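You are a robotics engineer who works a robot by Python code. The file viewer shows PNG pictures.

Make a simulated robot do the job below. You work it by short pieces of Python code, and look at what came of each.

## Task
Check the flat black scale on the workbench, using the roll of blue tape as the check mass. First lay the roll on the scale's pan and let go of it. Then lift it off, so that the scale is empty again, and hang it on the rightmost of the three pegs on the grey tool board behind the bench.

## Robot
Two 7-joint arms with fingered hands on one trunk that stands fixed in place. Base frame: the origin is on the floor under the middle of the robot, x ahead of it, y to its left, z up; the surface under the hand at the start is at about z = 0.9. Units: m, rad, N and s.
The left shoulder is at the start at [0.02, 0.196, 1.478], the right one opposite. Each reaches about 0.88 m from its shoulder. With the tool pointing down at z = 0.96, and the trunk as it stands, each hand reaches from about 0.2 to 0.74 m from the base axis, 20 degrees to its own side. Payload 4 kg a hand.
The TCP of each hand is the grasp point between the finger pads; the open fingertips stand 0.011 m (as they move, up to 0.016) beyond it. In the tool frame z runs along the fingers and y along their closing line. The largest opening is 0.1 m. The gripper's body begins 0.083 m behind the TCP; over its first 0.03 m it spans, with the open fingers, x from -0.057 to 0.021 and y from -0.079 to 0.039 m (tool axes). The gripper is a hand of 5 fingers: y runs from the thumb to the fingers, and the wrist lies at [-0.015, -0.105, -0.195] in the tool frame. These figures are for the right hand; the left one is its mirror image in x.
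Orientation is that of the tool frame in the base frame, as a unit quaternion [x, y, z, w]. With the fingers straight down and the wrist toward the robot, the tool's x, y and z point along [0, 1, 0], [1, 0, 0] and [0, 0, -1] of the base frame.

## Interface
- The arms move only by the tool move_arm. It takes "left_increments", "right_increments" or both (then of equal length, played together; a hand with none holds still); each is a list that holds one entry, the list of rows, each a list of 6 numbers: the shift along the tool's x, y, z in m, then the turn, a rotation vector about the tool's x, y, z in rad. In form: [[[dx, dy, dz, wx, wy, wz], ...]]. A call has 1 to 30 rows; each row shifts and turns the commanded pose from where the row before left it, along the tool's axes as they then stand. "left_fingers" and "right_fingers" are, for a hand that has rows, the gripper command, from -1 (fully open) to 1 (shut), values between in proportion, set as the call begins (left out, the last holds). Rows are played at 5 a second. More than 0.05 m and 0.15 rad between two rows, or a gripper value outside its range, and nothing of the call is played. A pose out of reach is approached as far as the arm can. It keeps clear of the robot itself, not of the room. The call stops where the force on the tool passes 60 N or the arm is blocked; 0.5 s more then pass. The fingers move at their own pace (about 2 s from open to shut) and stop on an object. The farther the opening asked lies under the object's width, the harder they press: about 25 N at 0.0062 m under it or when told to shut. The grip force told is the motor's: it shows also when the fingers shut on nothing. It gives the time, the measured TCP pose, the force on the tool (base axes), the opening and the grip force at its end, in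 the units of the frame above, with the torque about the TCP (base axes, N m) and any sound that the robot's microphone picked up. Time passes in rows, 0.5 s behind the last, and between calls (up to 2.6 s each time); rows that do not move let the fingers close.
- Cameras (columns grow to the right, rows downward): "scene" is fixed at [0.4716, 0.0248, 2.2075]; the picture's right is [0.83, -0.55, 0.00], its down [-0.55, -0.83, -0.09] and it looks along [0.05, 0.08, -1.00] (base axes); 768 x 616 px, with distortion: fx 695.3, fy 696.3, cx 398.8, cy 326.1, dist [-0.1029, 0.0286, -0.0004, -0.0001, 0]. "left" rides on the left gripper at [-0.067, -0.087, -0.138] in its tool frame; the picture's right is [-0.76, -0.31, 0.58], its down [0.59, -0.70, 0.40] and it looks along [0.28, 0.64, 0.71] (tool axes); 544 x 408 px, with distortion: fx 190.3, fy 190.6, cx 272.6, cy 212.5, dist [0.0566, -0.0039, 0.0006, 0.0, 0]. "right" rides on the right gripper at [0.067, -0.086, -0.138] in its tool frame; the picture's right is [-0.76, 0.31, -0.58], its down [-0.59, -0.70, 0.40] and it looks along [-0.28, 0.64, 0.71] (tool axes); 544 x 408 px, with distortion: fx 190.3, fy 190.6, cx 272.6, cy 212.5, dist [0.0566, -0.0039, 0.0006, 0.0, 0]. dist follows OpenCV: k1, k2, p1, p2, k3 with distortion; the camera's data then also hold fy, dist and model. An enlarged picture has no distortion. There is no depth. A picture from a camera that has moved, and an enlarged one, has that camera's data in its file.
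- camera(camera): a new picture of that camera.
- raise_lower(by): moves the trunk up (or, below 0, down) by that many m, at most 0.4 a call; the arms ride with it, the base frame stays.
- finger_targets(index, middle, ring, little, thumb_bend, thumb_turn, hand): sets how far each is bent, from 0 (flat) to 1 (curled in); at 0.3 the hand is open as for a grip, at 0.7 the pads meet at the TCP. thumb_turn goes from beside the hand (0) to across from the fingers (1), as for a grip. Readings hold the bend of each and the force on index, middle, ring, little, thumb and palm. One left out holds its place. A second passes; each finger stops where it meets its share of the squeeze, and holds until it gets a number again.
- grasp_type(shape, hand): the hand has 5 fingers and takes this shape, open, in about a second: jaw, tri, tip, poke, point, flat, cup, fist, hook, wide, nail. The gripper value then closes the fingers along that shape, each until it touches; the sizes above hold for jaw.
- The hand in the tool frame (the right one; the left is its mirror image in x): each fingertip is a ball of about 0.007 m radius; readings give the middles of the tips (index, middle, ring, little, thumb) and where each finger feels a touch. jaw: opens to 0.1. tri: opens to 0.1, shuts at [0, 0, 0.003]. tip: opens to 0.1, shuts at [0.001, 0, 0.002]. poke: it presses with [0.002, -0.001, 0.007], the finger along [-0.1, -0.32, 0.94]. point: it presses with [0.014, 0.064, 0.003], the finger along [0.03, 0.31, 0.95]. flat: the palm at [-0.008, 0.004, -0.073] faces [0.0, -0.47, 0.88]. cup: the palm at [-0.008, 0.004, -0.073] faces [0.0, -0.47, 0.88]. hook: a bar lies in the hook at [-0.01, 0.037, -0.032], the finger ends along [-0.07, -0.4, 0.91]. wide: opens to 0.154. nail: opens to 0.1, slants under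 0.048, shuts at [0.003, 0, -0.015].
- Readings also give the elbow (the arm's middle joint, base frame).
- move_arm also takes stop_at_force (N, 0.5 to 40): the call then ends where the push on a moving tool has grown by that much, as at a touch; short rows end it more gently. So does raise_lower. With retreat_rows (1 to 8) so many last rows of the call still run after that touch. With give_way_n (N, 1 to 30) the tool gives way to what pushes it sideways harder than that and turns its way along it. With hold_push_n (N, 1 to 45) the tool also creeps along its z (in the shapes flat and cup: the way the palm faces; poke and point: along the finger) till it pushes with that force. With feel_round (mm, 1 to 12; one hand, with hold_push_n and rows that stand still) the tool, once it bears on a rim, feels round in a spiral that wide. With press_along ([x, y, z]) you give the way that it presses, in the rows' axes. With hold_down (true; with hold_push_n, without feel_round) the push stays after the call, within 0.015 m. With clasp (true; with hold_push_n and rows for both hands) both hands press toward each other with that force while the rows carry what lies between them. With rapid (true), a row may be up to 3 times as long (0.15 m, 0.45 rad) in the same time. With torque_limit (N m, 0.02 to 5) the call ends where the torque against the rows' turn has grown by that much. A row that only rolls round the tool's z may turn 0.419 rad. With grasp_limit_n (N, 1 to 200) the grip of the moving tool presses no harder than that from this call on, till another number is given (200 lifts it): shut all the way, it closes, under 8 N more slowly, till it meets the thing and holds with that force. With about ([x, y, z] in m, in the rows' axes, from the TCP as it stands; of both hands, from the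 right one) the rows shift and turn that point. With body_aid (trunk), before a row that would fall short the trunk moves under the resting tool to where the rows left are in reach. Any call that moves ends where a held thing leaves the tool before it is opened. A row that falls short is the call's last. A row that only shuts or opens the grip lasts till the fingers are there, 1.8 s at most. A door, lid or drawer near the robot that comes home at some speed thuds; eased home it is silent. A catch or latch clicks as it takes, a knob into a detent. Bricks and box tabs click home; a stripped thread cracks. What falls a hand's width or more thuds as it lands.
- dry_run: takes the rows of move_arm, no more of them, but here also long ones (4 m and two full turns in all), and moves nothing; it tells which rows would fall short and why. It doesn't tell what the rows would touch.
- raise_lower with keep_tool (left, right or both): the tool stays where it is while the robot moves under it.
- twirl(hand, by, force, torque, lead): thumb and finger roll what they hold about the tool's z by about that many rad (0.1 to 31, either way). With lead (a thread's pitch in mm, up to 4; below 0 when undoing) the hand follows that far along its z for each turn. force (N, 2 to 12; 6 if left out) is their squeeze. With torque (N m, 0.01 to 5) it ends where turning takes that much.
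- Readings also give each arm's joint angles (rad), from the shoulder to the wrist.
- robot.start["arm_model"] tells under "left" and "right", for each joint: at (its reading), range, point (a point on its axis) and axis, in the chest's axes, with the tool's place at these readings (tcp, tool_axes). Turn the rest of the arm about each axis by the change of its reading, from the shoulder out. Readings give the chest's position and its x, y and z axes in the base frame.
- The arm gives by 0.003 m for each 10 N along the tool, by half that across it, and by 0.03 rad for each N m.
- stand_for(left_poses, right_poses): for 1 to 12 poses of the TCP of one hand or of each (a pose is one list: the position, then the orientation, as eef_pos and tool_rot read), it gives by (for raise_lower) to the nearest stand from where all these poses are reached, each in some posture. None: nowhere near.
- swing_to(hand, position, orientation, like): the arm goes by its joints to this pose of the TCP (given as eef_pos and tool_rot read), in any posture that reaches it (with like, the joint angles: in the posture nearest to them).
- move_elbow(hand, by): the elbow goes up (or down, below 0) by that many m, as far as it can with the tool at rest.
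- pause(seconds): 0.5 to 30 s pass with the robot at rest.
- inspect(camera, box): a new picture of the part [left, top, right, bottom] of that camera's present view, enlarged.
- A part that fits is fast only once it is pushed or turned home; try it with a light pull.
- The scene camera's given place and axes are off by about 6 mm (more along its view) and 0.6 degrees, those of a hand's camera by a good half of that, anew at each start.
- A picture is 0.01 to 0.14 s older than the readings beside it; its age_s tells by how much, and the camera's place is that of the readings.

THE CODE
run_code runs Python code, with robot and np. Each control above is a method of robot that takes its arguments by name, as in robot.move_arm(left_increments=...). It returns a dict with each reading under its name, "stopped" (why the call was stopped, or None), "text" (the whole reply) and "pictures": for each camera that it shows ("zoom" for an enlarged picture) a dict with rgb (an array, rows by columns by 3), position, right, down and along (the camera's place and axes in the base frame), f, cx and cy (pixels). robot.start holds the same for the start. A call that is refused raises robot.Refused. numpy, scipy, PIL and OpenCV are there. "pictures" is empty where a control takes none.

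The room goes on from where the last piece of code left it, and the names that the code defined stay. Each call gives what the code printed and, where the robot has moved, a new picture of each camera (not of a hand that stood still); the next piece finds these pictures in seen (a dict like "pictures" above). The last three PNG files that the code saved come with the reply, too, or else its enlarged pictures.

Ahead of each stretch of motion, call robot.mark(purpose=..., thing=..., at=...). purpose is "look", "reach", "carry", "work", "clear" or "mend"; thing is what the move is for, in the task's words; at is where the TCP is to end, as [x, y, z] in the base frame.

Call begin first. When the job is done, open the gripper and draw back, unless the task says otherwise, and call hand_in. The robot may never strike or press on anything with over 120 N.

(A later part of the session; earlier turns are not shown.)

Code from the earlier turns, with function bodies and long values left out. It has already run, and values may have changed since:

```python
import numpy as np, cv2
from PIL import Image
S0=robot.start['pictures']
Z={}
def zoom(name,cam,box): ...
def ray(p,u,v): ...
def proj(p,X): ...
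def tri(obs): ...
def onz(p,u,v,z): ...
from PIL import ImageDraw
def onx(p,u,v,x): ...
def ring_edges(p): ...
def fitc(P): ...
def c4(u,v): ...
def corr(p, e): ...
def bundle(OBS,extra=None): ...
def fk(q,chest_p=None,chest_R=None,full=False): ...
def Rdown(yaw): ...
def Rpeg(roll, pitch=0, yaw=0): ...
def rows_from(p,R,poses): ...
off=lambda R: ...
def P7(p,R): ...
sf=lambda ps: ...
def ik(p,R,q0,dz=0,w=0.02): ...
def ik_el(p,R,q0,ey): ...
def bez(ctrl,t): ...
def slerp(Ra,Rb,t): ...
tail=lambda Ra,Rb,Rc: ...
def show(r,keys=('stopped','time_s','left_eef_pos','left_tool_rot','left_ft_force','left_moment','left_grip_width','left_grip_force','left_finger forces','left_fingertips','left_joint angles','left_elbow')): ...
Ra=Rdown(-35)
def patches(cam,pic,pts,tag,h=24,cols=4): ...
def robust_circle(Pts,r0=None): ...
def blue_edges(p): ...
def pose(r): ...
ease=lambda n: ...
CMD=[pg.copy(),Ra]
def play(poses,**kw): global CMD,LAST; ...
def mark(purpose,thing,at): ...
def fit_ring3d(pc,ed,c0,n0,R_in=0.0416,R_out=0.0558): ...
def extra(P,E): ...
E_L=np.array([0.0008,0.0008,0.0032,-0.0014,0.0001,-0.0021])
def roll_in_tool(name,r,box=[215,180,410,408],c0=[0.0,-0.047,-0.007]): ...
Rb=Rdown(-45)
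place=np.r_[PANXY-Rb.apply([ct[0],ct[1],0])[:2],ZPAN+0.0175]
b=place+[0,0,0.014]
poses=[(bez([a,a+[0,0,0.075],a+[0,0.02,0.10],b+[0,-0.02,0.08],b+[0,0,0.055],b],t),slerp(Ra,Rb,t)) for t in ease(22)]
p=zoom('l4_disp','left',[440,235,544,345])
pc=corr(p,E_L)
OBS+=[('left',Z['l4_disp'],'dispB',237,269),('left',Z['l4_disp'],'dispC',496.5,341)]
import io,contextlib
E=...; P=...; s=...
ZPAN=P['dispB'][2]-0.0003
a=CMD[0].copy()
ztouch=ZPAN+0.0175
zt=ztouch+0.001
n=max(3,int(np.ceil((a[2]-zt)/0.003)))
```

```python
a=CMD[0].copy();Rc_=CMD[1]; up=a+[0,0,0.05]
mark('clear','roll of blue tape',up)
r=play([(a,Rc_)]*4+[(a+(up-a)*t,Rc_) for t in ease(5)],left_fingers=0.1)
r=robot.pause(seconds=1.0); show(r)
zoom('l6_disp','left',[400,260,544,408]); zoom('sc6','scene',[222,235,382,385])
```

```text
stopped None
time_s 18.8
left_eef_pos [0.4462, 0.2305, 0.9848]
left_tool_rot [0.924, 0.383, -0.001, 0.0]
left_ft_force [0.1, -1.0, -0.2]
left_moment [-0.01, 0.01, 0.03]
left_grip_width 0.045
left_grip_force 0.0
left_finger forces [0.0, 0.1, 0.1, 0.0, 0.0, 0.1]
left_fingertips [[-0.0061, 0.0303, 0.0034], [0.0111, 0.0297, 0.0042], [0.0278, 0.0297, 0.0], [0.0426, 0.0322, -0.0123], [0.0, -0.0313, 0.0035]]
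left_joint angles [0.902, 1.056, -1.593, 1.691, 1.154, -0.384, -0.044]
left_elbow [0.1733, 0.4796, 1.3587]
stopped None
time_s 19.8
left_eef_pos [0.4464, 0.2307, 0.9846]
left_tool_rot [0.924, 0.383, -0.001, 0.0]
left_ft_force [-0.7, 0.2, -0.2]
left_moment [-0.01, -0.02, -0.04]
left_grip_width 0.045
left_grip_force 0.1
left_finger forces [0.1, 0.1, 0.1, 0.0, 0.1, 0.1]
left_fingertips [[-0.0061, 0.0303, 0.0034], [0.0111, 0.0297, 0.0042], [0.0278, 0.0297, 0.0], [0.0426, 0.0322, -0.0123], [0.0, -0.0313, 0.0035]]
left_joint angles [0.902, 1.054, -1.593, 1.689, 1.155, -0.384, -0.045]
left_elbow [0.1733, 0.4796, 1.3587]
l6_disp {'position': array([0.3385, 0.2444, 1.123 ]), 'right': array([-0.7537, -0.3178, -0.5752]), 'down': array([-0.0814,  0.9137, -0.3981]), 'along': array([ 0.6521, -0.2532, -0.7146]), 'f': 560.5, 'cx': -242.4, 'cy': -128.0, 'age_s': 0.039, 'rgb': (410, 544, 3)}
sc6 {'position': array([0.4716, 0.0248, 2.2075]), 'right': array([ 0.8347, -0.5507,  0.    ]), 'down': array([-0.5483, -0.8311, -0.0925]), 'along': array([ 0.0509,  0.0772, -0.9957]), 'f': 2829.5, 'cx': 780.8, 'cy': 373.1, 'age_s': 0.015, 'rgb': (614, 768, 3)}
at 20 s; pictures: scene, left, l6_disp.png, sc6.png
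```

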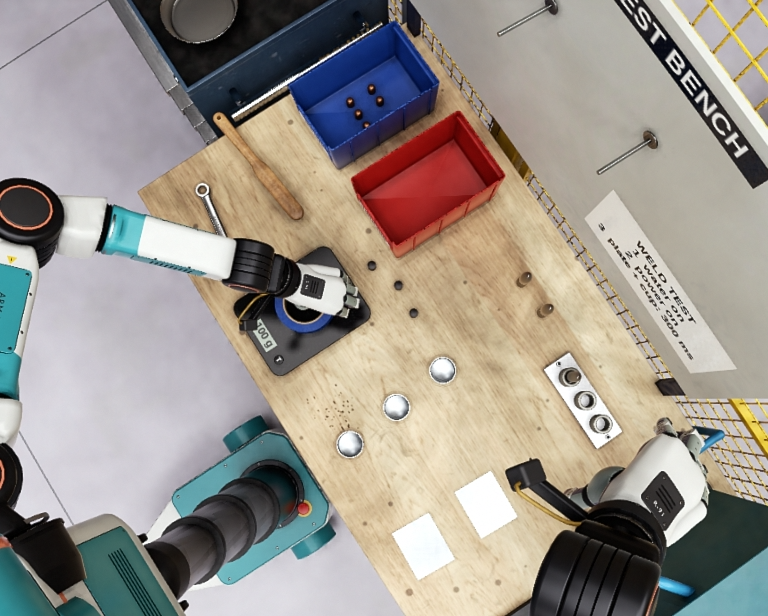

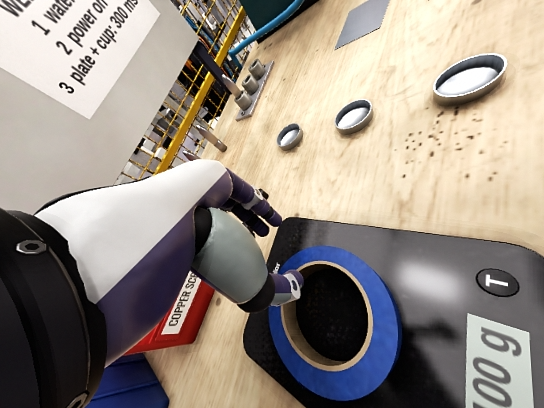

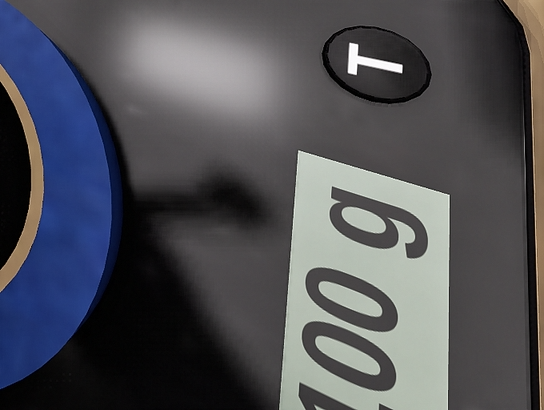

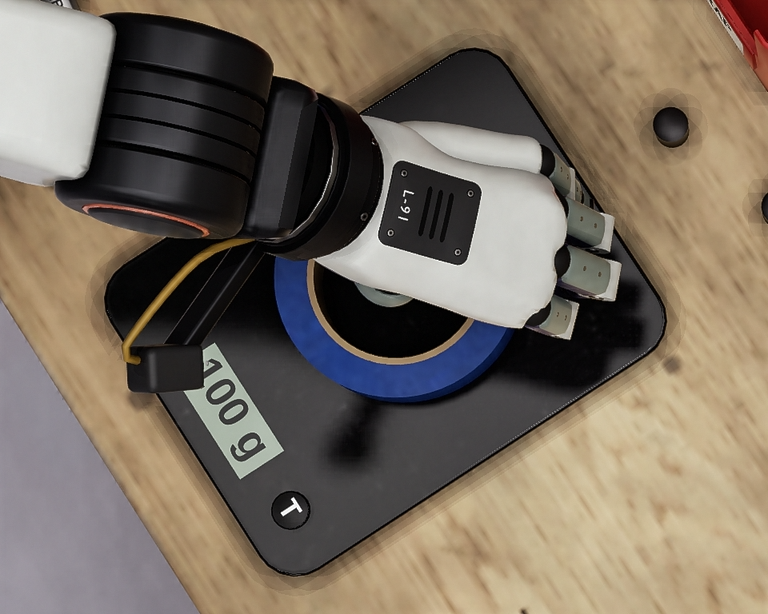

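```python
ct,nt=roll_in_tool('l6',r,box=[250,230,420,408],c0=[0,-0.047,0.043])
pt,Rt=pose(r); top=pt+Rt.apply(ct)
grasp2=top-Rb.apply([-0.001,-0.047,-0.0075]); print(grasp2)
meas_off=pt-CMD[0]; print('measured minus commanded',meas_off)
CMD=[pt,Rt]
mark('reach','roll of blue tape',grasp2)
a=CMD[0].copy()
r=play([(bez([a,[grasp2[0],grasp2[1],0.96],grasp2],t),slerp(Rt,Rb,t)) for t in ease(5)])
r=play([(CMD[0],CMD[1])],left_fingers=1.0)
ct,nt=roll_in_tool('l7',LAST)
```

```text
l6 top centre [0.4125 0.2645 0.9418] n [ 0.0138 -0.0003  0.9999] fit 0.83 | tool [ 0.0001 -0.0479  0.0429] [ 0.0077  0.0092 -0.9999]
[0.4465 0.232  0.9343]
measured minus commanded [ 0.     -0.0014 -0.0015]
stopped None
time_s 21.2
left_eef_pos [0.4461, 0.234, 0.9359]
left_tool_rot [0.924, 0.383, -0.001, -0.001]
left_ft_force [-1.1, -0.2, 0.6]
left_moment [0.02, -0.02, 0.0]
left_grip_width 0.045
left_grip_force 0.1
left_finger forces [0.0, 0.0, 0.0, 0.1, 0.1, 0.0]
left_fingertips [[-0.0061, 0.0303, 0.0034], [0.0111, 0.0297, 0.0042], [0.0278, 0.0297, 0.0], [0.0426, 0.0322, -0.0123], [0.0, -0.0313, 0.0035]]
left_joint angles [0.848, 0.974, -1.63, 1.541, 1.222, -0.284, -0.143]
left_elbow [0.1806, 0.4639, 1.3318]
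stopped None
time_s 23.1
left_eef_pos [0.4461, 0.2341, 0.936]
left_tool_rot [0.924, 0.383, -0.001, 0.0]
left_ft_force [0.8, 0.1, 0.7]
left_moment [0.02, -0.05, 0.0]
left_grip_width 0.0121
left_grip_force 19.0
left_finger forces [5.6, 5.0, 0.0, 0.0, 10.7, 0.0]
left_fingertips [[-0.0052, 0.0132, 0.0028], [0.0112, 0.0127, 0.0036], [0.0283, 0.0069, 0.001], [0.0427, 0.0084, -0.0113], [-0.0004, -0.0141, 0.0017]]
left_joint angles [0.848, 0.976, -1.63, 1.543, 1.22, -0.284, -0.143]
left_elbow [0.1806, 0.4639, 1.3318]
>> left_touch: [[-0.006, 0.0084, 0.0029], [0.0107, 0.007, 0.0037], -, -, [0.0004, -0.0078, 0.0027]]
l7 top centre [0.4095 0.2615 0.9411] n [0.0104 0.0048 0.9999] fit 0.72 | tool [-0.0065 -0.0453 -0.005 ] [ 0.0089  0.0032 -1.    ]
at 23 s; pictures: scene, left, 147_zoom.png, 150_zoom.png
```

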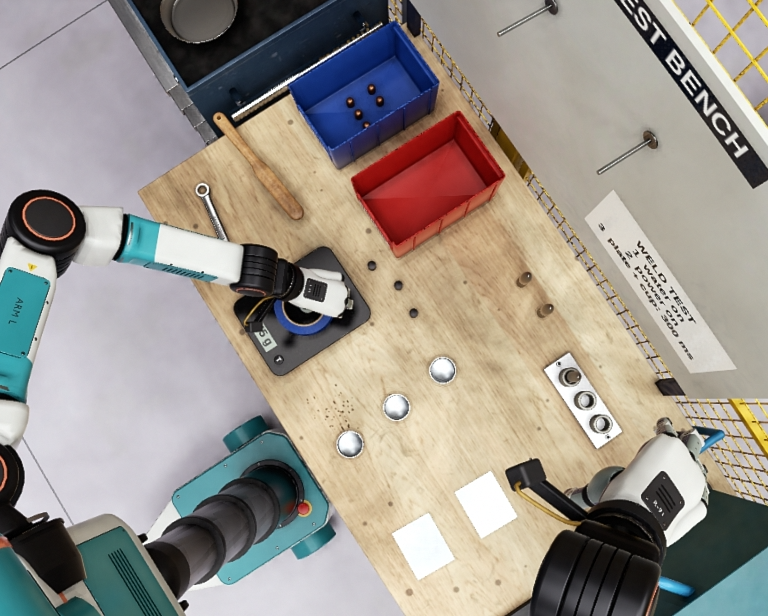

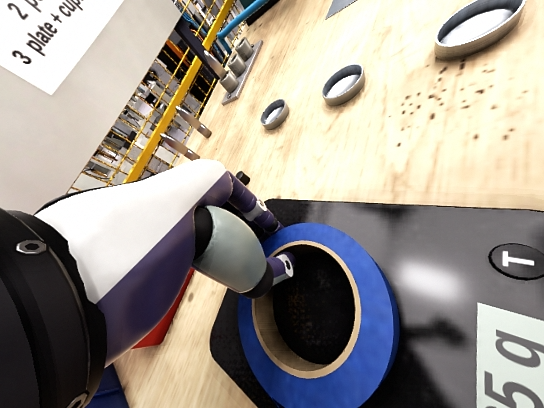

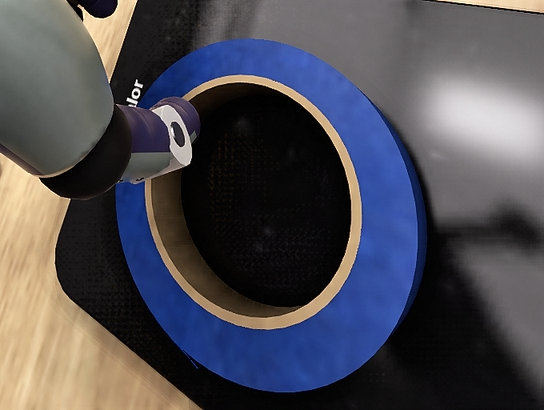

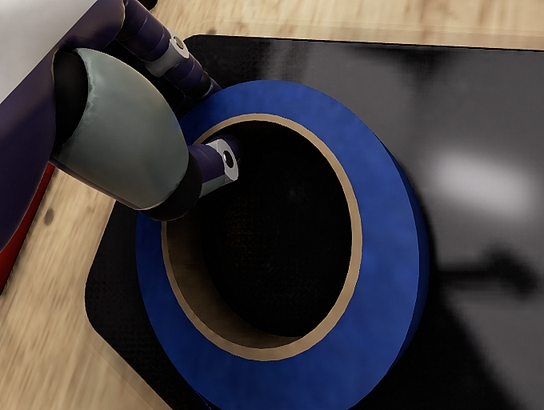

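```python
CMD=[CMD[0]+[0,0.0014,0.0015],CMD[1]]
TIP=np.array([0.7942,0.1072,1.4572]);BASE=np.array([0.8705,0.1072,1.4490]);AX=(BASE-TIP)/np.linalg.norm(BASE-TIP)
pitch=np.degrees(np.arcsin(-AX[2]));UP=np.cross(AX,[0,1,0]);print(pitch,AX,UP)
Rh=Rpeg(-80,pitch=pitch); print(Rh.as_matrix())
ctool=np.array([-0.004,-0.0465,-0.005])  # centre of the roll's near face in the tool
def hang_pose(s,gap,ct=ctool,R=None):
    # s: near face along the peg from its tip; gap: free room between the peg and the top of the hole
    R=Rh if R is None else R
    return TIP+AX*s-UP*(0.0381-0.003-gap)-R.apply(ct)
pre=hang_pose(-0.05,0.008); fin=hang_pose(0.04,0.008); print(pre,fin)
a=CMD[0].copy()
ctrl=[a,a+[0,0,0.16],[0.50,0.20,1.22],pre-AX*0.10+[0,0,-0.02],pre]
ts=ease(28)
sm=lambda x:(lambda y:y*y*(3-2*y))(np.clip(x,0,1))
poses=[(bez(ctrl,t),slerp(Rb,Rh,sm((t-0.05)/0.92))) for t in ts]
A=np.array(rows_from(*CMD,poses));print(np.linalg.norm(A[:,:3],axis=1).max(),np.linalg.norm(A[:,3:],axis=1).max())
th=np.linspace(0,2*np.pi,36);ring=np.vstack([np.c_[ctool[0]+0.056*np.cos(th),ctool[1]+0.056*np.sin(th),np.full(36,z)] for z in (-0.005,0.019)])
for p_,R_ in poses[::2]+poses[-1:]:
    Wp=R_.apply(ring)+p_;print(p_.round(3),'roll min z',Wp[:,2].min().round(3),'max x',Wp[:,0].max().round(3))
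print(robot.dry_run(left_increments=[rows_from(*CMD,poses+[(fin+AX*0.005,Rh),(fin+AX*0.005-[0,0,0.012],Rh)])])['text'])
```

```text
6.134063049976458 [ 0.9943  0.     -0.1069] [ 0.1069 -0.      0.9943]
[[ 0.1052  0.0186  0.9943]
 [ 0.1736 -0.9848 -0.    ]
 [ 0.9792  0.1727 -0.1069]]
[0.7478 0.0621 1.447 ] [0.8373 0.0621 1.4374]
0.04173068483315843 0.14236263010241976
[0.446 0.233 0.938] roll min z 0.919 max x 0.467
[0.447 0.233 0.954] roll min z 0.935 max x 0.467
[0.448 0.232 0.984] roll min z 0.964 max x 0.469
[0.454 0.228 1.026] roll min z 1.004 max x 0.475
[0.466 0.22  1.079] roll min z 1.048 max x 0.49
[0.486 0.204 1.14 ] roll min z 1.096 max x 0.515
[0.517 0.181 1.206] roll min z 1.148 max x 0.549
[0.556 0.153 1.273] roll min z 1.204 max x 0.589
[0.601 0.122 1.334] roll min z 1.261 max x 0.632
[0.646 0.096 1.384] roll min z 1.311 max x 0.673
[0.685 0.077 1.418] roll min z 1.347 max x 0.71
[0.716 0.067 1.437] roll min z 1.368 max x 0.74
[0.736 0.063 1.445] roll min z 1.376 max x 0.76
[0.747 0.062 1.447] roll min z 1.377 max x 0.77
[0.748 0.062 1.447] roll min z 1.378 max x 0.771
every row is in reach
left fingertips at the last pose, as now bent (base frame): [[0.843, 0.048, 1.423], [0.846, 0.052, 1.438], [0.844, 0.059, 1.454], [0.834, 0.06, 1.47], [0.842, 0.074, 1.422]]
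at 23 s; pictures: scene
```

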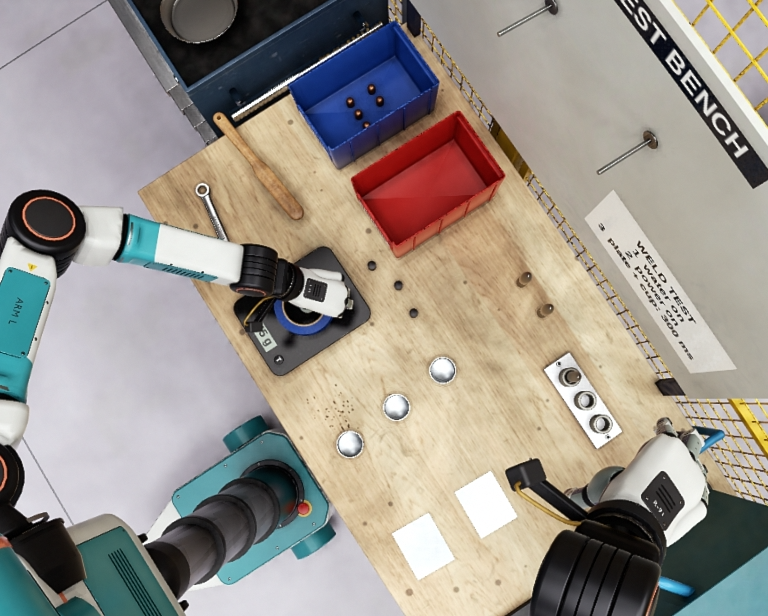

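```python
mark('carry','roll of blue tape',pre)
r=play(poses)
ct,nt=roll_in_tool('l8',LAST)
zoom('r8','right',[60,0,220,160]); zoom('sc8','scene',[540,105,690,235])
```

```text
stopped None
time_s 29.6
left_eef_pos [0.7465, 0.0599, 1.4476]
left_tool_rot [0.742, 0.063, 0.665, 0.059]
left_ft_force [-0.3, 0.4, -1.5]
left_moment [-0.03, 0.01, 0.0]
left_grip_width 0.0061
left_grip_force 25.2
left_finger forces [14.6, 8.1, 1.7, 0.1, 24.2, 0.0]
left_fingertips [[-0.0064, 0.0115, 0.0022], [0.0118, 0.0106, 0.0037], [0.0262, 0.0038, -0.0017], [0.0427, 0.0084, -0.0113], [-0.0004, -0.0129, 0.0034]]
left_joint angles [1.428, 0.635, -1.382, 1.464, 0.257, -0.187, -0.187]
left_elbow [0.3111, 0.3748, 1.4414]
>> left_touch: [[-0.0067, 0.0083, 0.0023], [0.0112, 0.0062, 0.0039], [0.0246, -0.0001, 0.001], -, [0.0013, -0.0093, 0.0032]]
l8 top centre [0.7477 0.1035 1.4313] n [-0.9923  0.0206  0.1222] fit 0.82 | tool [-0.0083 -0.0458  0.0028] [ 0.0162 -0.0142 -0.9998]
r8 {'position': array([ 0.5266, -0.0808,  1.6828]), 'right': array([ 0.307 , -0.758 ,  0.5755]), 'down': array([-0.7037, -0.588 , -0.3991]), 'along': array([ 0.6408, -0.2825, -0.7138]), 'f': 517.2, 'cx': 611.7, 'cy': 544.2, 'age_s': 0.023, 'rgb': (410, 544, 3)}
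sc8 {'position': array([0.4716, 0.0248, 2.2075]), 'right': array([ 0.8347, -0.5507,  0.    ]), 'down': array([-0.5483, -0.8311, -0.0925]), 'along': array([ 0.0509,  0.0772, -0.9957]), 'f': 3152.4, 'cx': -616.9, 'cy': 1028.9, 'age_s': 0.035, 'rgb': (614, 768, 3)}
at 30 s; pictures: scene, left, r8.png, sc8.png
```

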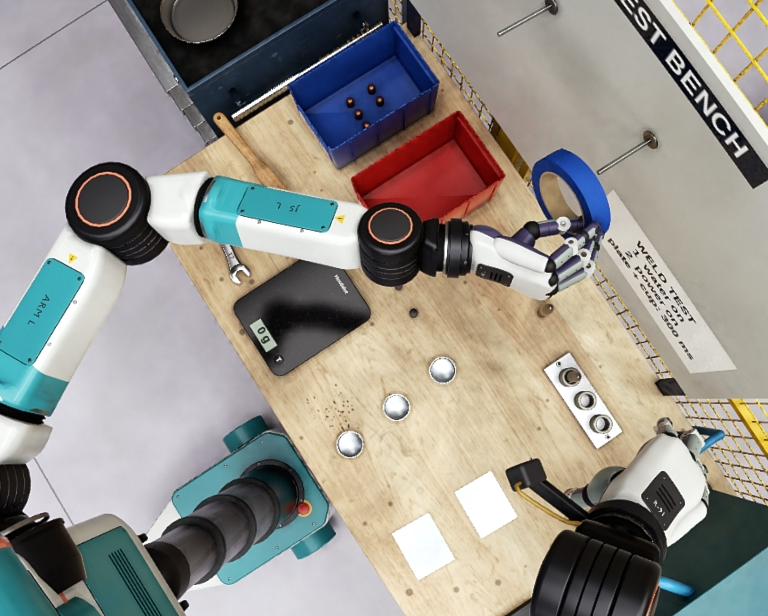

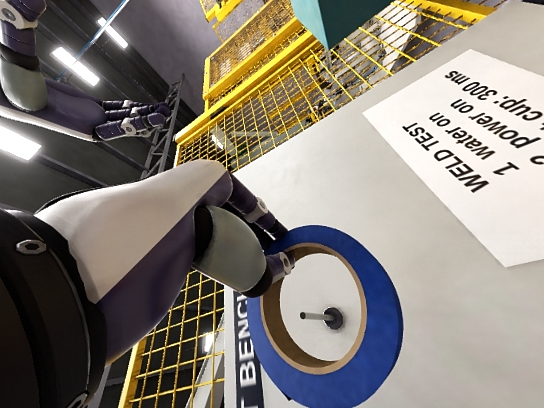

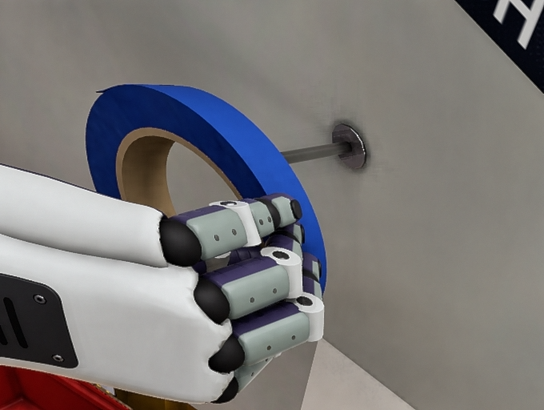

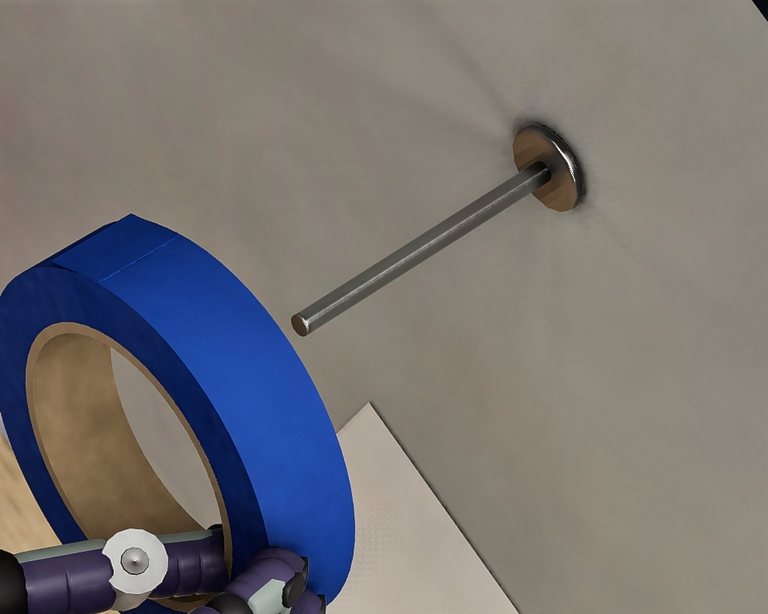

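```python
S8=dict(seen);L8=LAST
zoom('l8_peg','left',[285,290,355,345]); zoom('l8_grip','left',[240,200,330,290]); zoom('sc8_grip','scene',[545,185,625,265])
```

```text
l8_peg {'position': array([0.6007, 0.1334, 1.3816]), 'right': array([ 0.4855,  0.1684, -0.8579]), 'down': array([0.4492, 0.7938, 0.41  ]), 'along': array([ 0.75  , -0.5844,  0.3097]), 'f': 1470.5, 'cx': -87.1, 'cy': -586.3, 'age_s': 0.026, 'rgb': (410, 544, 3)}
l8_grip {'position': array([0.6007, 0.1334, 1.3816]), 'right': array([ 0.4855,  0.1684, -0.8579]), 'down': array([0.4492, 0.7938, 0.41  ]), 'along': array([ 0.75  , -0.5844,  0.3097]), 'f': 875.3, 'cx': 215.3, 'cy': 57.3, 'age_s': 0.026, 'rgb': (410, 544, 3)}
sc8_grip {'position': array([0.4716, 0.0248, 2.2075]), 'right': array([ 0.8347, -0.5507,  0.    ]), 'down': array([-0.5483, -0.8311, -0.0925]), 'along': array([ 0.0509,  0.0772, -0.9957]), 'f': 5234.4, 'cx': -1033.7, 'cy': 1076.0, 'age_s': 0.035, 'rgb': (614, 768, 3)}
at 30 s; pictures: l8_peg.png, l8_grip.png, sc8_grip.png
```

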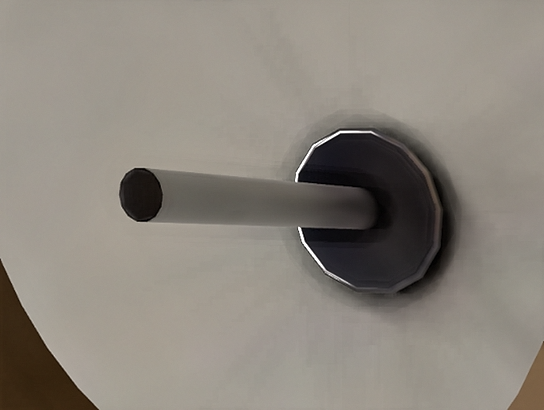

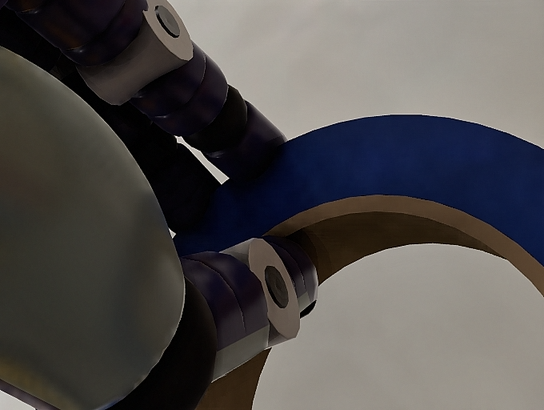

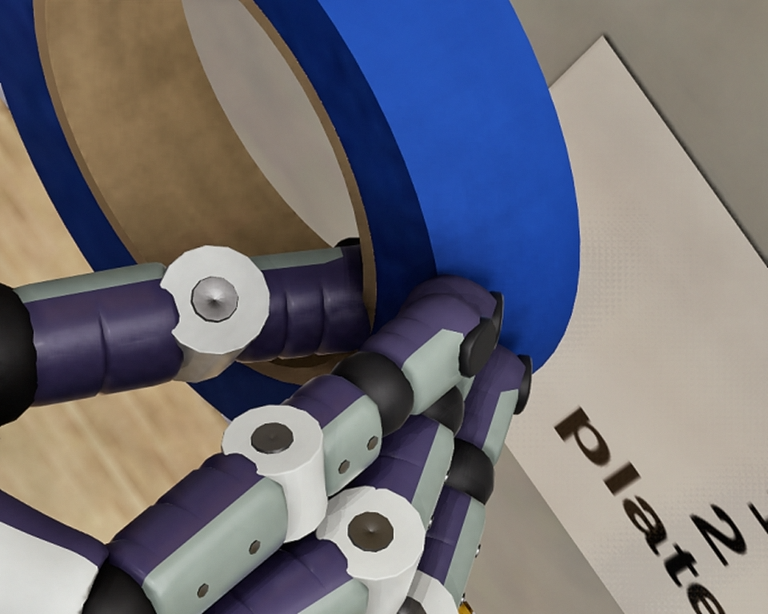

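```python
OBS+=[('left',Z['l8_peg'],'pegtip',141,195),('left',Z['l8_peg'],'pegbase',364,208)]
with contextlib.redirect_stdout(io.StringIO()): E,P,s=bundle(OBS,extra)
print(s.cost,E,P['pegtip'],P['pegbase'],P['signTL'])
pt,Rt=pose(L8)
for nm,El in [('E_L',E_L),('E',E['left'])]:
    pc=corr(Z['l8'],El)
    c,n,g=fit_ring3d(pc,blue_edges(Z['l8']),[0.7477,0.1035,1.4313],[-0.9923,0.02,0.1222])
    tip,e1=tri([(corr(Z['l8_peg'],El),141,195),(corr(Z['sc_peg'],E['scene']),186,420),(corr(Z['r_peg'],E['right']),155,233)])
    base,e2=tri([(corr(Z['l8_peg'],El),364,208),(corr(Z['sc_peg'],E['scene']),501,220),(corr(Z['r_peg'],E['right']),352,199)])
    print(nm,'ring',c,n,g,'tool',Rt.inv().apply(c-pt),'\n   tip',tip,e1,'base',base,e2,'tip-ring along/left/up',(tip-c)@AX,(tip-c)[1],(tip-c)@UP)
# overlay on the scene and right views
th=np.linspace(0,2*np.pi,90);e1=np.cross(n,[0,0,1]);e1/=np.linalg.norm(e1);e2=np.cross(n,e1)
for nm,cam in [('sc8','scene'),('r8','right')]:
    q=corr(Z[nm],E[cam]);im=Image.fromarray(Z[nm]['rgb']);d=ImageDraw.Draw(im)
    for rad,dep in [(0.0381,0),(0.056,0),(0.056,0.024)]:
        uv=proj(q,c-n*dep+rad*(np.outer(np.cos(th),e1)+np.outer(np.sin(th),e2)));d.line([tuple(x) for x in uv],fill=(255,0,0))
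    im.save(f'ov_{nm}.png')
print('rod radius',27/1470.5*((P['pegtip']-Z['l8_peg']['position'])@Z['l8_peg']['along']))
```

```text
42.34595649451552 {'scene': array([ 0.0047,  0.002 , -0.0072,  0.0093, -0.0084,  0.002 ]), 'right': array([ 0.0012, -0.0016, -0.0018,  0.0031,  0.0002, -0.0018]), 'left': array([-0.0018,  0.0048,  0.0042,  0.0054, -0.0023, -0.0019])} [0.796  0.1088 1.4572] [0.8726 0.1085 1.4492] [0.8751 0.0984 1.2794]
E_L ring [0.7477 0.1035 1.4313] [-0.9923  0.0206  0.1222] 0.817244611059044 tool [-0.0083 -0.0458  0.0028] 
   tip [0.7974 0.1089 1.4548] [0.0015, 0.0005, 0.0014] base [0.8746 0.1089 1.4464] [0.0013, 0.0003, 0.0014] tip-ring along/left/up 0.046890685183006243 0.005359392984141412 0.02866088132424007
E ring [0.7487 0.1047 1.4355] [-0.9922  0.027   0.1213] 0.817244611059044 tool [-0.0039 -0.0461  0.0034] 
   tip [0.796  0.1088 1.4572] [0.0, 0.0, 0.0001] base [0.8726 0.1086 1.4491] [0.0001, 0.0001, 0.0002] tip-ring along/left/up 0.04466632391166159 0.004144379651780855 0.026595833227982674
rod radius 0.0033835768486354095
at 30 s; pictures: ov_sc8.png, ov_r8.png
```

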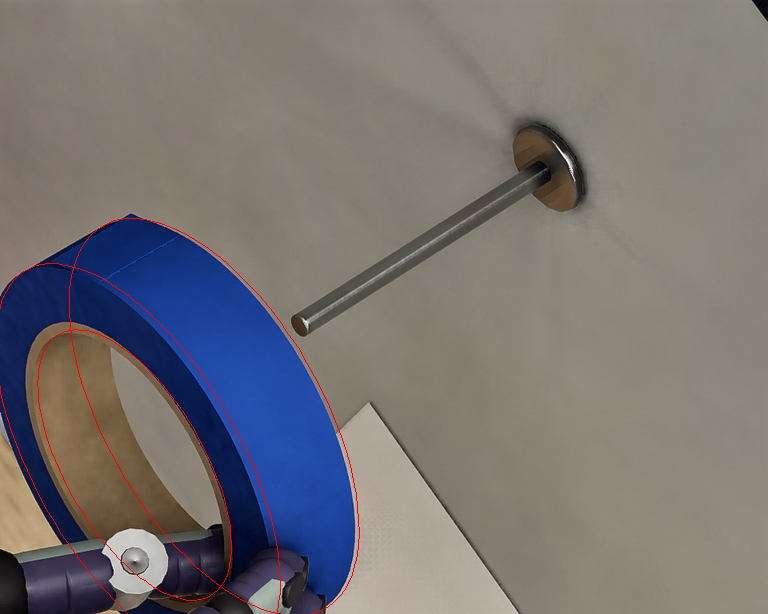

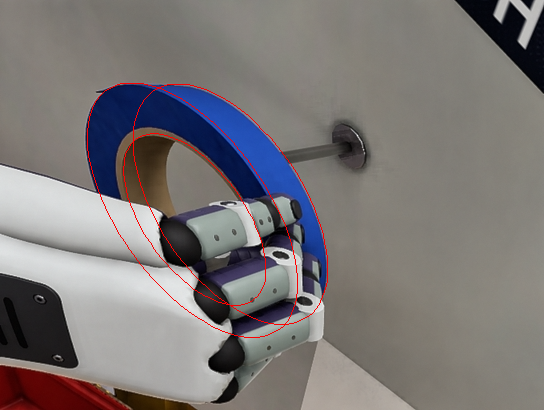

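```python
a=CMD[0].copy(); b=a+AX*0.084+[0,0.004,0]+UP*0.0
rest=b-UP*0.008
mark('carry','roll of blue tape',rest)
r=play([(bez([a,a+AX*0.025+[0,0.004,0],b],t),Rh) for t in ease(10)])
ok=r['stopped'] is None and r['left_finger forces'][4]>10
ct,nt=roll_in_tool('l9',LAST,c0=[-0.008,-0.046,0.003])
pt,Rt=pose(r); pc=corr(Z['l9'],E['left'])
c,n,g=fit_ring3d(pc,blue_edges(Z['l9']),pt+Rt.apply([-0.004,-0.046,0.003]),Rt.apply([0,0,-1]))
d=P['pegtip']-c; print('along/left/up',d@AX,d[1],d@UP,g)
if ok and g>0.5 and d@AX<-0.025 and 0.02<d@UP<0.034:
    gap=0.0381-0.0035-d@UP; dn=gap+0.001; n_=int(np.ceil(dn/0.0025)); print('lower by',dn)
    r=play([(b-UP*dn*i/n_,Rh) for i in range(1,n_+1)],stop_at_force=2.5)
    ct,nt=roll_in_tool('l10',LAST,c0=[-0.008,-0.046,0.003])
zoom('r10','right',[90,0,230,140]); zoom('sc10','scene',[570,85,710,215])
```

```text
stopped None
time_s 31.9
left_eef_pos [0.8278, 0.0669, 1.4371]
left_tool_rot [0.742, 0.063, 0.665, 0.059]
left_ft_force [0.3, 0.0, -0.8]
left_moment [-0.01, 0.03, 0.01]
left_grip_width 0.006
left_grip_force 25.2
left_finger forces [14.4, 7.9, 1.2, 0.0, 23.6, 0.1]
left_fingertips [[-0.0072, 0.0121, 0.0028], [0.0118, 0.0106, 0.0037], [0.0262, 0.0038, -0.0017], [0.0427, 0.0084, -0.0113], [-0.0004, -0.0129, 0.0034]]
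left_joint angles [1.529, 0.419, -1.55, 0.951, 0.318, 0.112, -0.147]
left_elbow [0.3455, 0.3058, 1.4678]
>> left_touch: [[-0.0066, 0.0077, 0.0036], [0.0109, 0.0061, 0.0038], [0.0235, -0.0003, 0.0014], -, [0.0001, -0.0095, 0.0024]]
l9 top centre [0.8328 0.1105 1.4226] n [-0.9935  0.0119  0.1132] fit 0.72 | tool [-0.0062 -0.0453  0.0064] [ 0.0057 -0.0073 -1.    ]
along/left/up -0.04086520704289109 -0.002788932353183768 0.026153853793133654 0.7236099919419823
lower by 0.009446146206866346
stopped None
time_s 33.2
left_eef_pos [0.827, 0.0649, 1.4292]
left_tool_rot [0.741, 0.064, 0.665, 0.06]
left_ft_force [0.4, -0.1, 1.1]
left_moment [0.02, -0.04, -0.03]
left_grip_width 0.0061
left_grip_force 25.5
left_finger forces [13.2, 9.0, 1.3, 0.1, 23.3, 0.0]
left_fingertips [[-0.0073, 0.0112, 0.003], [0.0104, 0.0096, 0.0035], [0.0262, 0.0038, -0.0017], [0.0427, 0.0084, -0.0113], [-0.001, -0.0144, 0.0023]]
left_joint angles [1.503, 0.419, -1.525, 0.956, 0.307, 0.108, -0.166]
left_elbow [0.3462, 0.3089, 1.4589]
>> left_touch: [[-0.0069, 0.0072, 0.0034], [0.0101, 0.0056, 0.0032], [0.0249, -0.0011, 0.0015], -, [-0.0005, -0.0096, 0.0034]]
l10 top centre [0.8319 0.11   1.4145] n [-0.9947  0.0257  0.0999] fit 0.77 | tool [-0.006  -0.0469  0.0062] [-0.0036 -0.0229 -0.9997]
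r10 {'position': array([ 0.5265, -0.0807,  1.6828]), 'right': array([ 0.307 , -0.758 ,  0.5756]), 'down': array([-0.7036, -0.588 , -0.3991]), 'along': array([ 0.6409, -0.2825, -0.7137]), 'f': 593.0, 'cx': 605.3, 'cy': 624.5, 'age_s': 0.024, 'rgb': (410, 544, 3)}
sc10 {'position': array([0.4716, 0.0248, 2.2075]), 'right': array([ 0.8347, -0.5507,  0.    ]), 'down': array([-0.5483, -0.8311, -0.0925]), 'along': array([ 0.0509,  0.0772, -0.9957]), 'f': 3127.6, 'cx': -727.3, 'cy': 1117.7, 'age_s': 0.035, 'rgb': (614, 768, 3)}
at 33 s; pictures: scene, left, r10.png, sc10.png
```

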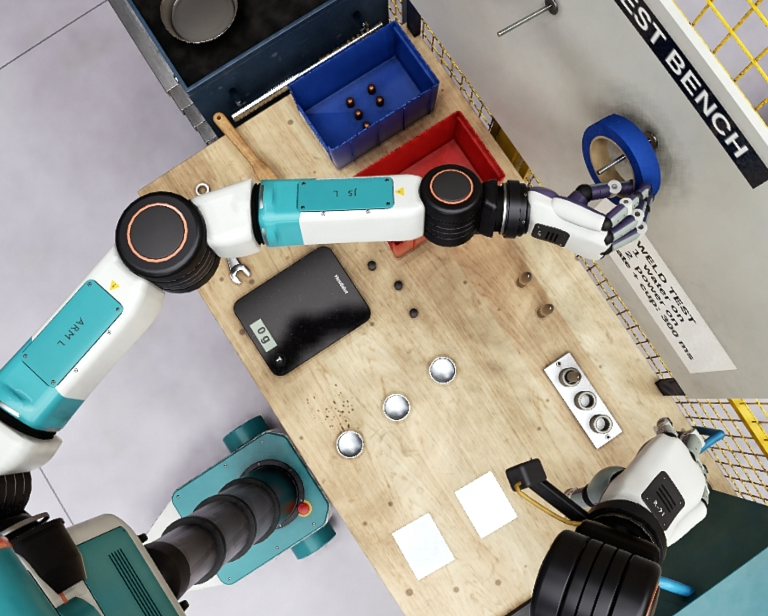

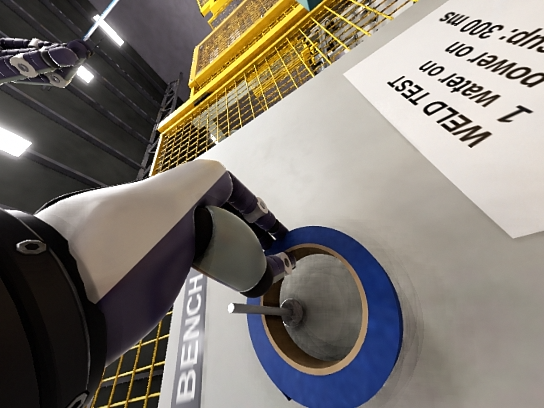

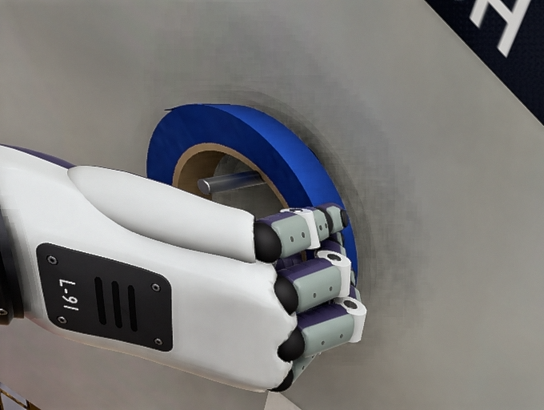

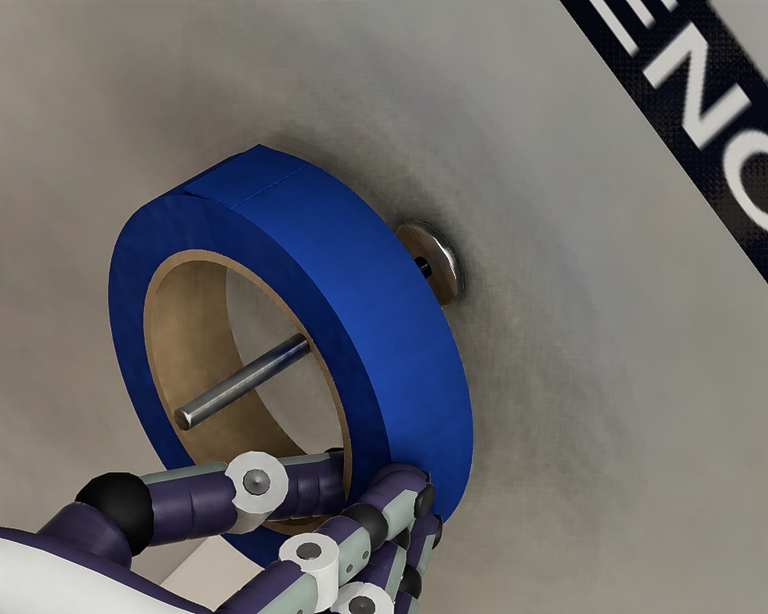

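```python
a=CMD[0].copy(); back=a-AX*0.16+[0,0,-0.025]
mark('clear','roll of blue tape',back)
r=play([(a,Rh)]*4+[(bez([a,a-AX*0.07,a-AX*0.12,back],t),Rh) for t in ease(10)],left_fingers=-1.0)
print([l for l in r['text'].split('\n') if 'sound' in l or 'hear' in l])
zoom('r11','right',[90,0,230,140]); zoom('sc11','scene',[570,85,710,215]); zoom('sc11s','scene',[222,235,382,385])
```

```text
stopped None
time_s 38.5
left_eef_pos [0.6689, 0.0645, 1.4207]
left_tool_rot [0.741, 0.064, 0.665, 0.06]
left_ft_force [-0.2, 0.5, -0.3]
left_moment [0.0, 0.01, 0.0]
left_grip_width 0.1001
left_grip_force 0.1
left_finger forces [0.0, 0.1, 0.0, 0.1, 0.1, 0.1]
left_fingertips [[-0.0054, 0.0551, 0.0004], [0.011, 0.0567, 0.0041], [0.0266, 0.0582, 0.0003], [0.043, 0.0527, -0.0212], [-0.0007, -0.0582, 0.0023]]
left_joint angles [1.227, 0.773, -1.227, 1.808, 0.14, -0.363, -0.182]
left_elbow [0.2734, 0.4152, 1.3973]
[]
r11 {'position': array([ 0.5264, -0.0808,  1.6829]), 'right': array([ 0.3069, -0.758 ,  0.5755]), 'down': array([-0.7036, -0.588 , -0.3991]), 'along': array([ 0.6409, -0.2824, -0.7137]), 'f': 593.0, 'cx': 605.3, 'cy': 624.5, 'age_s': 0.024, 'rgb': (410, 544, 3)}
sc11 {'position': array([0.4716, 0.0248, 2.2075]), 'right': array([ 0.8347, -0.5507,  0.    ]), 'down': array([-0.5483, -0.8311, -0.0925]), 'along': array([ 0.0509,  0.0772, -0.9957]), 'f': 3127.6, 'cx': -727.3, 'cy': 1117.7, 'age_s': 0.035, 'rgb': (614, 768, 3)}
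sc11s {'position': array([0.4716, 0.0248, 2.2075]), 'right': array([ 0.8347, -0.5507,  0.    ]), 'down': array([-0.5483, -0.8311, -0.0925]), 'along': array([ 0.0509,  0.0772, -0.9957]), 'f': 2829.5, 'cx': 780.8, 'cy': 373.1, 'age_s': 0.035, 'rgb': (614, 768, 3)}
at 39 s; pictures: scene, left, r11.png, sc11.png, sc11s.png
```

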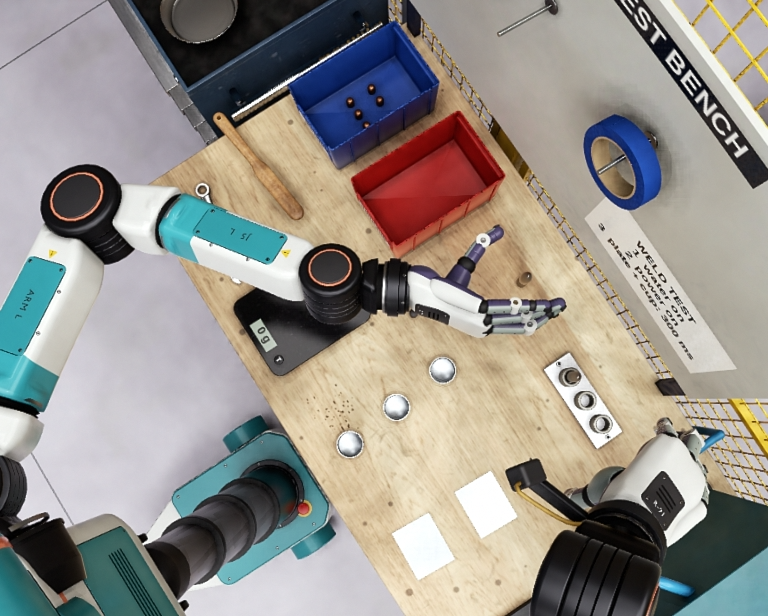

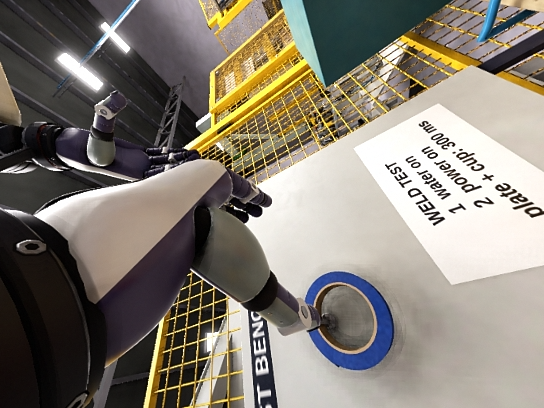

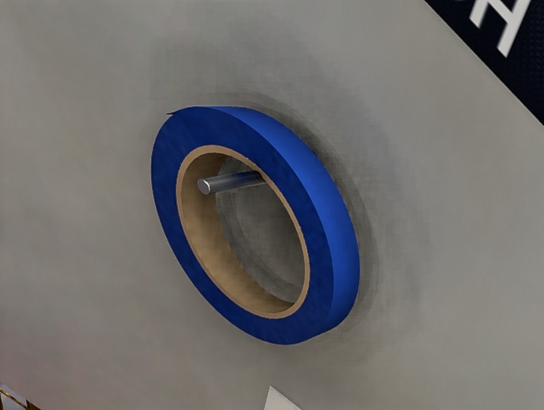

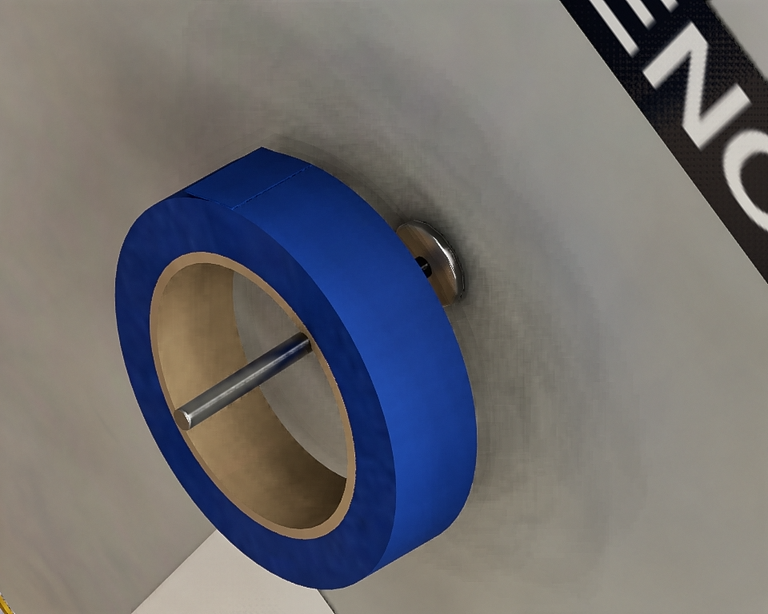

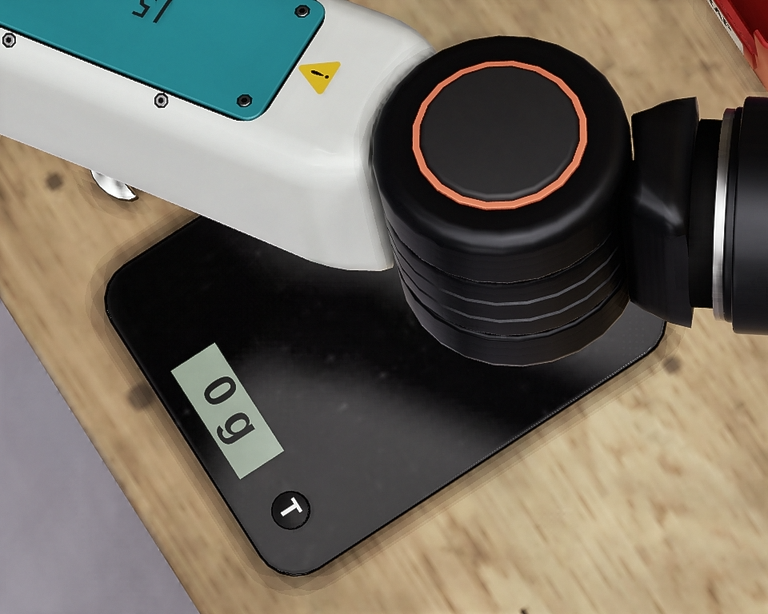

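```python
old=Z['sc11']; zoom('sc12','scene',[570,85,710,215])
def cen(p):
    rgb=p['rgb'].astype(int); m=(rgb[...,2]-rgb[...,0]>40); return np.argwhere(m).mean(0),m.sum()
print(cen(old),cen(Z['sc12']))
a=Image.fromarray(S0['scene']['rgb']);b=Image.fromarray(robot.camera(camera='scene')['pictures']['scene']['rgb'])
Image.fromarray(np.hstack([np.array(a),np.array(b)])).save('cmp.png')
```

```text
sc12 {'position': array([0.4716, 0.0248, 2.2075]), 'right': array([ 0.8347, -0.5507,  0.    ]), 'down': array([-0.5483, -0.8311, -0.0925]), 'along': array([ 0.0509,  0.0772, -0.9957]), 'f': 3127.6, 'cx': -727.3, 'cy': 1117.7, 'age_s': 0.035, 'rgb': (614, 768, 3)}
(array([355.5775, 320.8582]), np.int64(73305)) (array([355.5871, 320.8537]), np.int64(73319))
at 39 s; pictures: sc12.png, cmp.png
```

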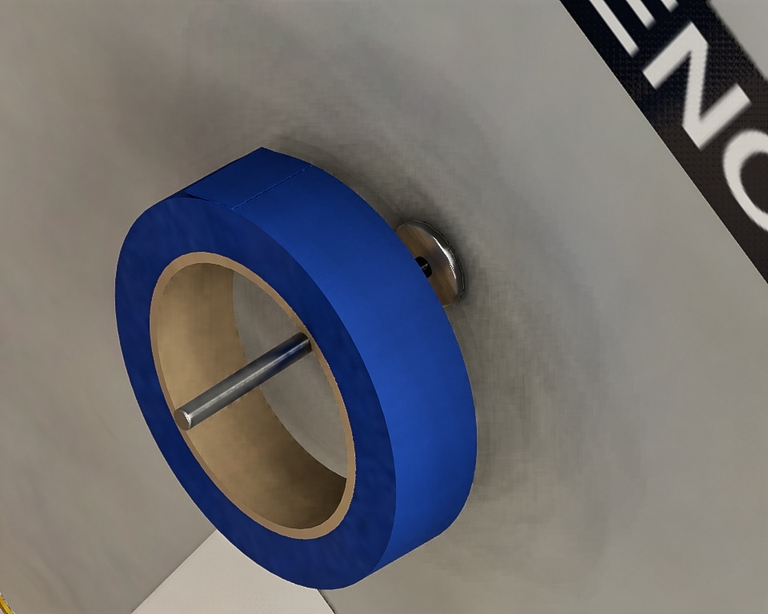

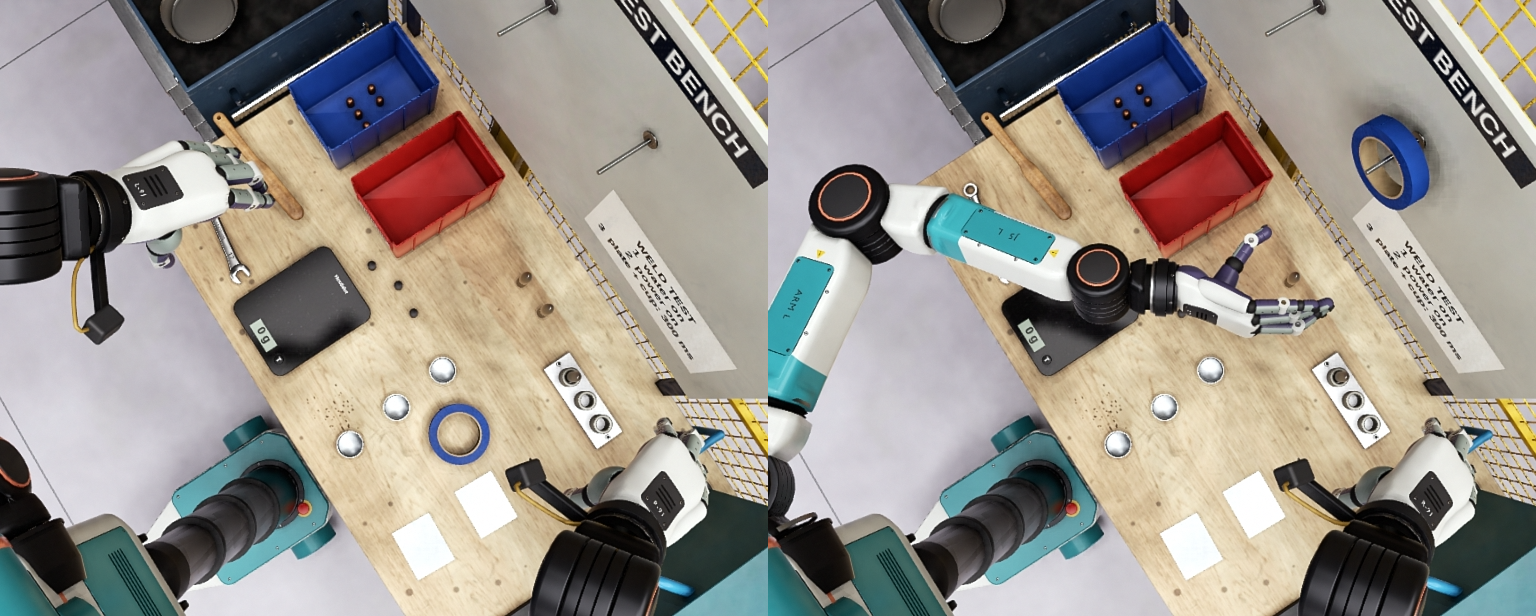

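Request:
hand_in()

```text
Handed in.
```

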